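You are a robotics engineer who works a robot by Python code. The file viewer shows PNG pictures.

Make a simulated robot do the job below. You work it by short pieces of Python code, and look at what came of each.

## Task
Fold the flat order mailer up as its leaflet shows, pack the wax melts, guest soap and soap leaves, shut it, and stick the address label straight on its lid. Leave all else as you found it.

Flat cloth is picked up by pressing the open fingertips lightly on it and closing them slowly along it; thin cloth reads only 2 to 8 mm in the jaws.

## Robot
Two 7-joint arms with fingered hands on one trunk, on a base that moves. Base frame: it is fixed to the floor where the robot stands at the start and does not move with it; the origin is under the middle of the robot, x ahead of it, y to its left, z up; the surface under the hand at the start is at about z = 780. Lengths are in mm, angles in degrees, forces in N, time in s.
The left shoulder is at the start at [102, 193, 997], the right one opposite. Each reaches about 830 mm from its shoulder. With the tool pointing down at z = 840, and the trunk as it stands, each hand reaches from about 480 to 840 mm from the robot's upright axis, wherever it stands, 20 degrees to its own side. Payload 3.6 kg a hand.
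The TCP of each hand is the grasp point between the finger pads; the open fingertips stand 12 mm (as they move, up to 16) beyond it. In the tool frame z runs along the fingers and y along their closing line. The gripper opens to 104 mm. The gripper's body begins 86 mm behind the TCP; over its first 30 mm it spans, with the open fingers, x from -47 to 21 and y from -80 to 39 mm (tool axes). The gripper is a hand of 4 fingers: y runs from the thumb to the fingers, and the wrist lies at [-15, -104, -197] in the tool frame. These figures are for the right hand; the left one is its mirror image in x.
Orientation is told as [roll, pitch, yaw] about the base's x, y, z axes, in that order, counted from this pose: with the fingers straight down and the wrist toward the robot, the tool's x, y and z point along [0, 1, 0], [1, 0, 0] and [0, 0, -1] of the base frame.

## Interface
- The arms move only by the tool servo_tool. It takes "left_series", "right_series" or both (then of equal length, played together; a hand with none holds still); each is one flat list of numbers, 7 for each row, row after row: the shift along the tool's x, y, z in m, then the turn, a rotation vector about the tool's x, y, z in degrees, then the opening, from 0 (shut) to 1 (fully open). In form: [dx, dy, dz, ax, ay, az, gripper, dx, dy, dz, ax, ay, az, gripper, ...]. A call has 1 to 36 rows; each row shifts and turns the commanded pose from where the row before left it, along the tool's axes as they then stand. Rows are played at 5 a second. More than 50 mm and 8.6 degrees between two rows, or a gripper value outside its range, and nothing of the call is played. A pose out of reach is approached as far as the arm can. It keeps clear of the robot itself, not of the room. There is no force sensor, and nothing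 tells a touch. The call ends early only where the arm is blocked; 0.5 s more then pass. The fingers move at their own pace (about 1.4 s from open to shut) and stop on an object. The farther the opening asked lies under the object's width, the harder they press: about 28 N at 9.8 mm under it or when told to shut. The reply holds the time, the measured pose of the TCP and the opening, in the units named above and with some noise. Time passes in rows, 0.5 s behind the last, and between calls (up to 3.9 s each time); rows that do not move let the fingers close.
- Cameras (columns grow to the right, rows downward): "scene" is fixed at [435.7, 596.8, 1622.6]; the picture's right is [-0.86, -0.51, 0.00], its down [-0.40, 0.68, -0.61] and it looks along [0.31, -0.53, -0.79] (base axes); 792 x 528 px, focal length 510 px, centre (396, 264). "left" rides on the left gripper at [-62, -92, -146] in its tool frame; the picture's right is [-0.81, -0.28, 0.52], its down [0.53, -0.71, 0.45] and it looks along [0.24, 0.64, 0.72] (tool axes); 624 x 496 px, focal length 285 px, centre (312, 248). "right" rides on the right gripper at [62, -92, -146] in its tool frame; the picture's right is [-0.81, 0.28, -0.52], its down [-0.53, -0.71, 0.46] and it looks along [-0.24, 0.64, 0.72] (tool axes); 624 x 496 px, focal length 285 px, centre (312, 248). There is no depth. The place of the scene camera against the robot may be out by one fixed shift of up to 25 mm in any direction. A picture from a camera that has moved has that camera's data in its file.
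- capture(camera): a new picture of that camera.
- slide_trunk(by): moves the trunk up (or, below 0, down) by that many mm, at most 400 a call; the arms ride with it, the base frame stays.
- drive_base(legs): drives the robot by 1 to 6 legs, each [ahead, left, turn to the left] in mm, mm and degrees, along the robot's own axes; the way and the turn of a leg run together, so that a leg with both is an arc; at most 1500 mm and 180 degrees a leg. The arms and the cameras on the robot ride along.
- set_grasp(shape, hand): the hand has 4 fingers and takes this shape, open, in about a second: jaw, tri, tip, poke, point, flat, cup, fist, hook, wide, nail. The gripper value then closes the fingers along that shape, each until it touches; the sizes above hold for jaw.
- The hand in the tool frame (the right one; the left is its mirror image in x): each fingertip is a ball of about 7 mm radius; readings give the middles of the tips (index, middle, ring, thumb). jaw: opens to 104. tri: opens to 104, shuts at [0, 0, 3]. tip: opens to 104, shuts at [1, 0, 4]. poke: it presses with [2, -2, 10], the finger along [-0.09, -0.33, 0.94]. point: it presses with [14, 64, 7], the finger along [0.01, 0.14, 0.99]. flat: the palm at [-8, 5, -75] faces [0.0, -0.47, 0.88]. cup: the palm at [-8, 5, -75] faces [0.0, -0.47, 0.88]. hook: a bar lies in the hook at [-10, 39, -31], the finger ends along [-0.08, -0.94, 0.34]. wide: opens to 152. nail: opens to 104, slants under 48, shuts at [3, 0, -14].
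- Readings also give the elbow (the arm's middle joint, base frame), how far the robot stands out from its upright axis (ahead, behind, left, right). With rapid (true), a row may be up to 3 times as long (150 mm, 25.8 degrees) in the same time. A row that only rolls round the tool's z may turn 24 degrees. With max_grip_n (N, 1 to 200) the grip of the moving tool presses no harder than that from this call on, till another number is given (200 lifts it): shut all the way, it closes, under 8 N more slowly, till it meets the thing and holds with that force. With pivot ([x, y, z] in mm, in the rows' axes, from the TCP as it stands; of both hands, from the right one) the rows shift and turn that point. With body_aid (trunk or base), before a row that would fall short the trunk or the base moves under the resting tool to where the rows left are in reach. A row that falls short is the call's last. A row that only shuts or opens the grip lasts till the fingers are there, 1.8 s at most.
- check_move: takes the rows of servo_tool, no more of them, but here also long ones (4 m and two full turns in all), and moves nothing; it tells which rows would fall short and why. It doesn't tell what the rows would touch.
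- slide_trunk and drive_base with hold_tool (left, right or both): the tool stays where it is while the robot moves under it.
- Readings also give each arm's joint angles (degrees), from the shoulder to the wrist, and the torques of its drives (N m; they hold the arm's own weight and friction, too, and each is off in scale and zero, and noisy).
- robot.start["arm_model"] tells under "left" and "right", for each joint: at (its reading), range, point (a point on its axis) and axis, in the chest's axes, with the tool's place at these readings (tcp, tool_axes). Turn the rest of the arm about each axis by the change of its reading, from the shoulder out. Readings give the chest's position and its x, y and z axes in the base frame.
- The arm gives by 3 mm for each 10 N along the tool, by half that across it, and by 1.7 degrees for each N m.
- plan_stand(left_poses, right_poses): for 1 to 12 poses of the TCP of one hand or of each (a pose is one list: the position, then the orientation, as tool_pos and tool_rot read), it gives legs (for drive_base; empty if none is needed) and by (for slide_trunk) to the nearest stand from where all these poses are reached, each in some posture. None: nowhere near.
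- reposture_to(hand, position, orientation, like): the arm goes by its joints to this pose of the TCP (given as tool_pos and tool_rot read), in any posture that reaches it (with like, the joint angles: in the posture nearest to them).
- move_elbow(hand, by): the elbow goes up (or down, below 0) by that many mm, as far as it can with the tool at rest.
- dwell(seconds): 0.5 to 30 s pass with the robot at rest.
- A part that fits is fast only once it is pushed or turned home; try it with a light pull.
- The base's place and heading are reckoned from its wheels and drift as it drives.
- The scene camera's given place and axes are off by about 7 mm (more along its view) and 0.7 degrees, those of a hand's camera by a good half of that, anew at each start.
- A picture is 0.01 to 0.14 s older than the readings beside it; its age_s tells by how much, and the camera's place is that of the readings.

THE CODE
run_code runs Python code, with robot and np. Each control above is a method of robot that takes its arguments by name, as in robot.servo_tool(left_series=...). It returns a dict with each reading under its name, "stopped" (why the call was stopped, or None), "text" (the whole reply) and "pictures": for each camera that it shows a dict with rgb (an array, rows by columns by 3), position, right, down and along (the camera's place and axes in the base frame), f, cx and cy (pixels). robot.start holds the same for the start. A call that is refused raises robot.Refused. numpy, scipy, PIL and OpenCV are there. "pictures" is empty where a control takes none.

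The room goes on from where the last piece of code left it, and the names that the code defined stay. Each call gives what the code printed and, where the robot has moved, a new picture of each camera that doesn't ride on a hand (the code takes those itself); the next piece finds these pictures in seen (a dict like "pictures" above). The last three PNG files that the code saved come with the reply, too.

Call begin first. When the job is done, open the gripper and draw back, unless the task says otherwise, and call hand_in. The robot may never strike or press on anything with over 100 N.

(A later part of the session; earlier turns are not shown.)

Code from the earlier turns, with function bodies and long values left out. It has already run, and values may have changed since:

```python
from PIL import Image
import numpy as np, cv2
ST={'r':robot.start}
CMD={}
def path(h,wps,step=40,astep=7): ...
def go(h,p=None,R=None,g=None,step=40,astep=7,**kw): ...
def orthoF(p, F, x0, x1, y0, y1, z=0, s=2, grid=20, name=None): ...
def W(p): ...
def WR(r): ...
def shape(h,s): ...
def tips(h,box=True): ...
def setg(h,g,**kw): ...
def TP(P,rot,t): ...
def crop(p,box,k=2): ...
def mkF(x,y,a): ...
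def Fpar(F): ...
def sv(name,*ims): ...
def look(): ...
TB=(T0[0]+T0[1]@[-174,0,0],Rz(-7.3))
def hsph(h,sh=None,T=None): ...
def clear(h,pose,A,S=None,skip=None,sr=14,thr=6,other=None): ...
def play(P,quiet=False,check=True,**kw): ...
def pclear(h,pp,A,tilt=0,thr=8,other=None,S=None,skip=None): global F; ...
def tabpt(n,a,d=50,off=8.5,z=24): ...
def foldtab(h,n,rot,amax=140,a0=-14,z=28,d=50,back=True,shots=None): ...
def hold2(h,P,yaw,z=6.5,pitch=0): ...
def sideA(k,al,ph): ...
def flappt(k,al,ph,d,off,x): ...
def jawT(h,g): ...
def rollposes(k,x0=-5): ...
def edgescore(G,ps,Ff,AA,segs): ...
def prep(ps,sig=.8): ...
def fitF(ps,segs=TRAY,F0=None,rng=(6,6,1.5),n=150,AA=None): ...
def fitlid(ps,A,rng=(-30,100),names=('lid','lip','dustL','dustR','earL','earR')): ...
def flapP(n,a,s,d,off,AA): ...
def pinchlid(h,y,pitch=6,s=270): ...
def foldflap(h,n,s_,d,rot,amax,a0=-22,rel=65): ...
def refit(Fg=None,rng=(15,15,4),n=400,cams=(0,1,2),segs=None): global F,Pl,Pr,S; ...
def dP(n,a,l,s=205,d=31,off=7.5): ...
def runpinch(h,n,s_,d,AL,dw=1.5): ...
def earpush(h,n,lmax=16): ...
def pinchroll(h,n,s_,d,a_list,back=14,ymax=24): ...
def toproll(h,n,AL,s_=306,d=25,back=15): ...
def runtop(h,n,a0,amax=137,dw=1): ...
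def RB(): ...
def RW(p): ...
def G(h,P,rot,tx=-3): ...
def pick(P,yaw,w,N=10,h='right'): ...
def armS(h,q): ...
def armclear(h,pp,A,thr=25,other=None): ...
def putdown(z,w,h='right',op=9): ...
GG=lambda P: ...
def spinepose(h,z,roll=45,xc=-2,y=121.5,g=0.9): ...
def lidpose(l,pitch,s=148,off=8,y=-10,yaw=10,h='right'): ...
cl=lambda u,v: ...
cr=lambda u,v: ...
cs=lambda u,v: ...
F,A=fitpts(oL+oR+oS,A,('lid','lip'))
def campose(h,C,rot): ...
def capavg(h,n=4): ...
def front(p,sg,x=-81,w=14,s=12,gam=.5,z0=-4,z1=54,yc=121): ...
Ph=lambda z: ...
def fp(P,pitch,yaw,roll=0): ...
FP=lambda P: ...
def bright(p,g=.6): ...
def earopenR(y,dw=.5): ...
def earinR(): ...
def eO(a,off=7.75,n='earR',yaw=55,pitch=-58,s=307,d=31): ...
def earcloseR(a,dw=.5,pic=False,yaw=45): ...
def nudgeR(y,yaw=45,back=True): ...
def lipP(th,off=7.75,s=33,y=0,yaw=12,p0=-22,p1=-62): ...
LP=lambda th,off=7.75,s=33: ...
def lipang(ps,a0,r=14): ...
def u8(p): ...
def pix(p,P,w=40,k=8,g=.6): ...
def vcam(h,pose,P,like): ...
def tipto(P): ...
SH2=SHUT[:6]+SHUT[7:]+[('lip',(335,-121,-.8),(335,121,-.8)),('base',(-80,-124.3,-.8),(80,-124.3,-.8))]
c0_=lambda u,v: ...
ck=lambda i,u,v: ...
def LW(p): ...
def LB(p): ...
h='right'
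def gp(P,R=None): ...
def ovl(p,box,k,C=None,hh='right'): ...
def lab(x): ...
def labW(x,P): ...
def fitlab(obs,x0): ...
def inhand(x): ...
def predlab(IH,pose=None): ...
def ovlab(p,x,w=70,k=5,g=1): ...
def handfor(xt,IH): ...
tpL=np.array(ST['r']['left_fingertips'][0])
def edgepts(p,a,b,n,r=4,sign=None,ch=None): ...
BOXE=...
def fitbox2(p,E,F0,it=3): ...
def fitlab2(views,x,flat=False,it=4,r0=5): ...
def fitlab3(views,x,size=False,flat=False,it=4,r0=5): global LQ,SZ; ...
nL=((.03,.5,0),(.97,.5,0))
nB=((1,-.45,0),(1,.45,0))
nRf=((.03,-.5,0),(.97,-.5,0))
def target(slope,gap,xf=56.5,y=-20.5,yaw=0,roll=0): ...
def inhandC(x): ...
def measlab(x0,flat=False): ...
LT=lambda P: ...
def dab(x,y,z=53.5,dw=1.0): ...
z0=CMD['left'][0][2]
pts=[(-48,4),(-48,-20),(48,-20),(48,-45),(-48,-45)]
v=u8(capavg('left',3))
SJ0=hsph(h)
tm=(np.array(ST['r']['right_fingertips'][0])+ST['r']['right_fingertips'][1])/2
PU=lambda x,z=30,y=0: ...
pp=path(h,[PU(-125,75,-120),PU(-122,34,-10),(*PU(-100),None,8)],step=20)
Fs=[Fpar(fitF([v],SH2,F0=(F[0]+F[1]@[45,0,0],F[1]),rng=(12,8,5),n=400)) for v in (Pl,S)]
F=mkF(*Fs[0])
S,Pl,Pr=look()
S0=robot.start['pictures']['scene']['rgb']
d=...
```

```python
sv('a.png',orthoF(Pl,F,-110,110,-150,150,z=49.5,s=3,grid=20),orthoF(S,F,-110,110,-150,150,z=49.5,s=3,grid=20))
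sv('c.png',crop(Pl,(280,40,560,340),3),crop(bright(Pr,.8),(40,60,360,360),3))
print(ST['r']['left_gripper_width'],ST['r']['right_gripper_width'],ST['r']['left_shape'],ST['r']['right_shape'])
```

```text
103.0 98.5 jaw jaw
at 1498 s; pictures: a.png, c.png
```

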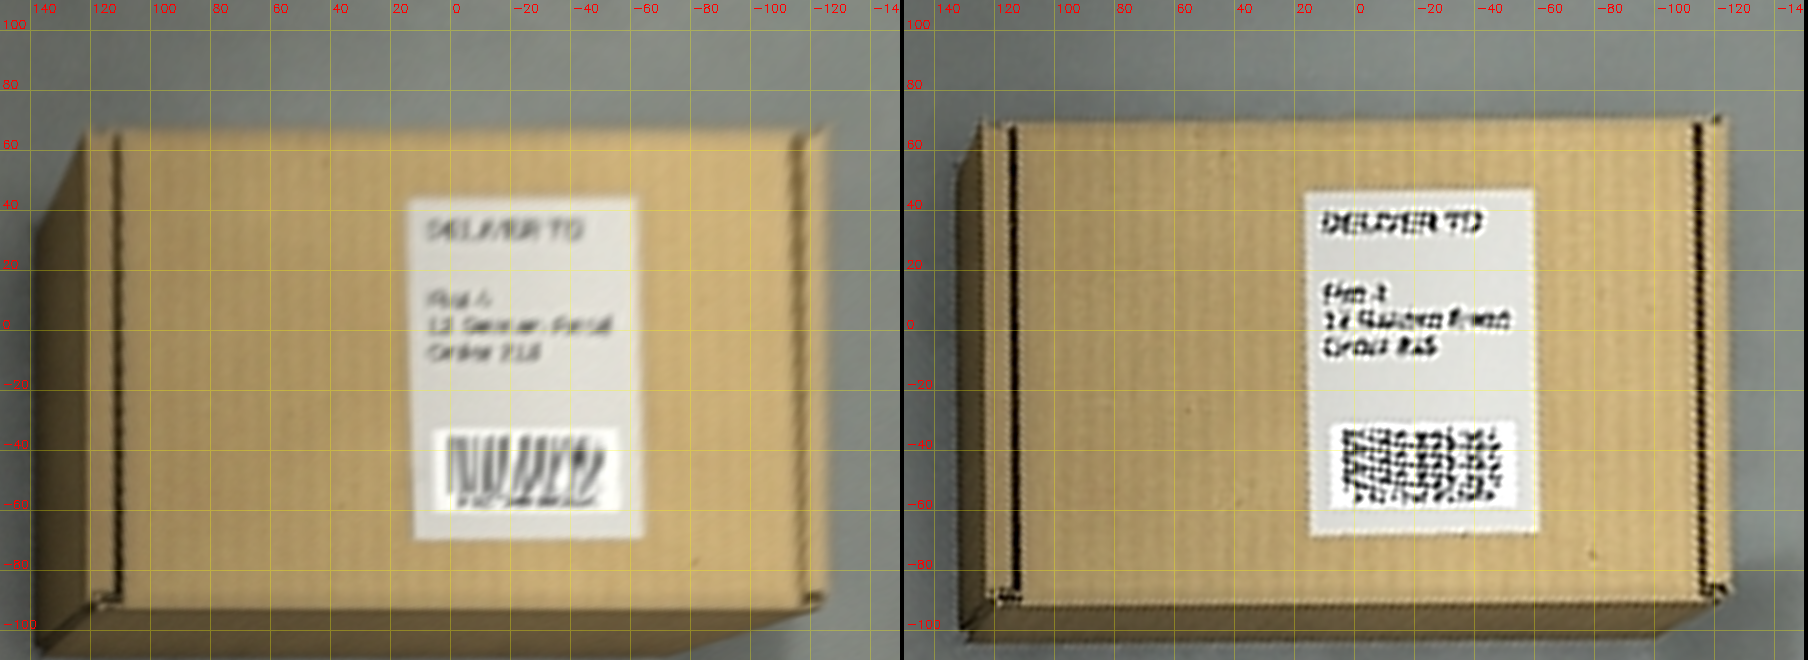

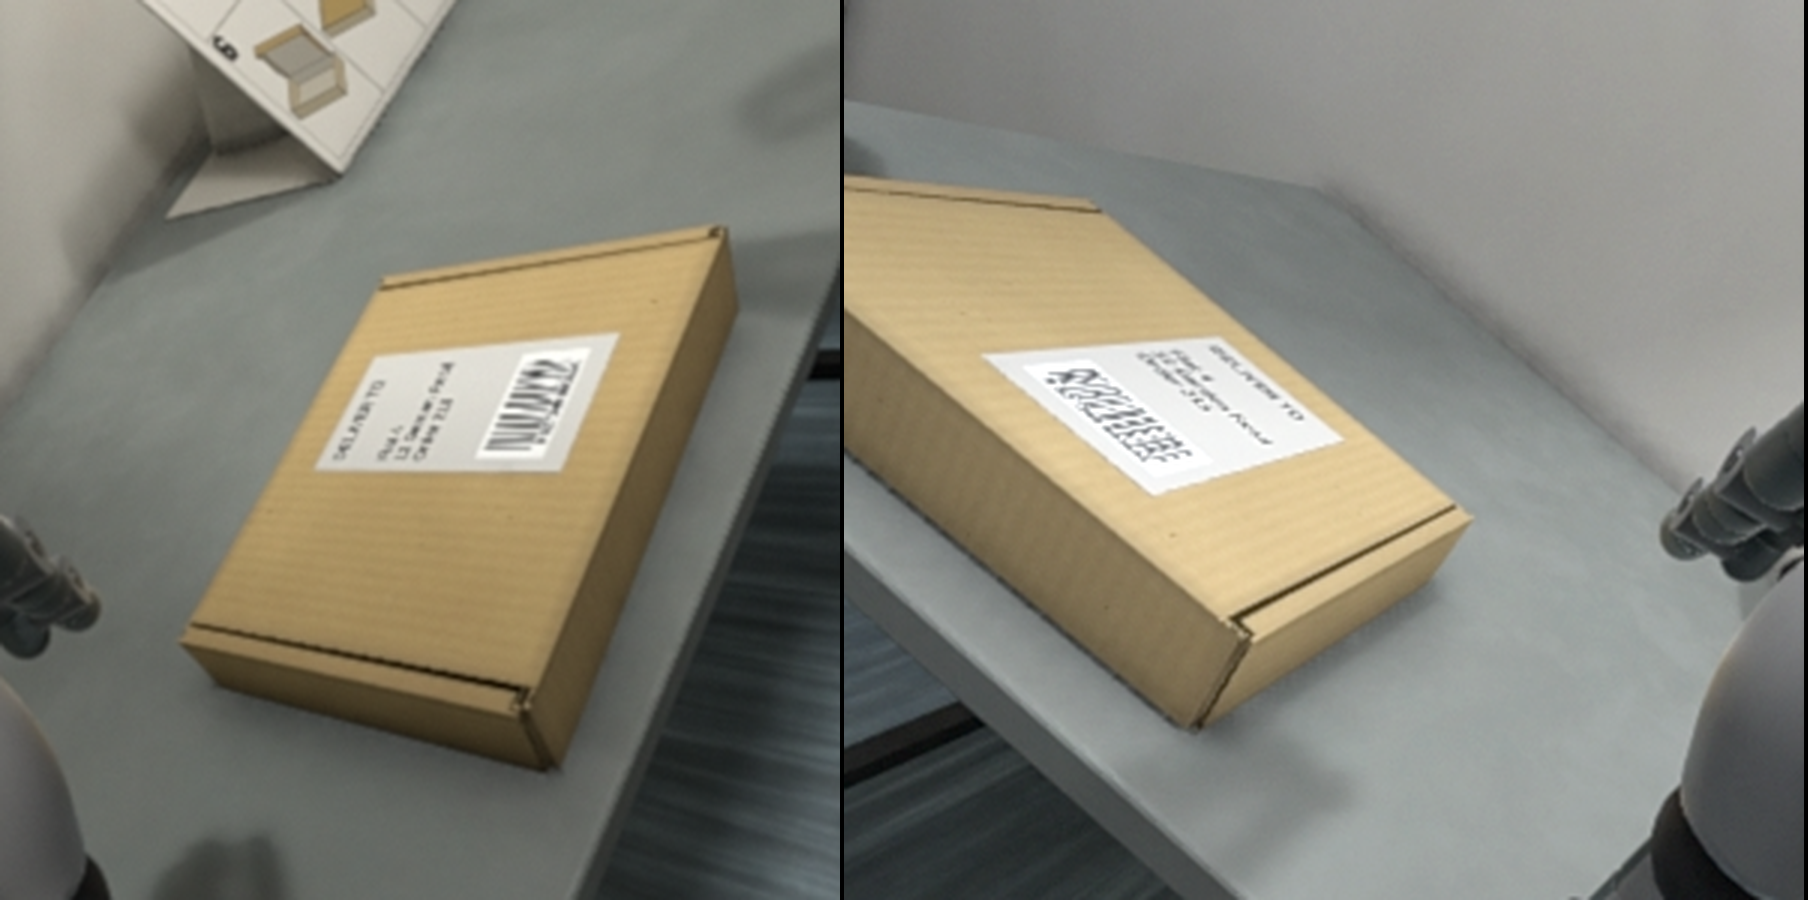

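Request:
hand_in()

```text
Handed in.
```

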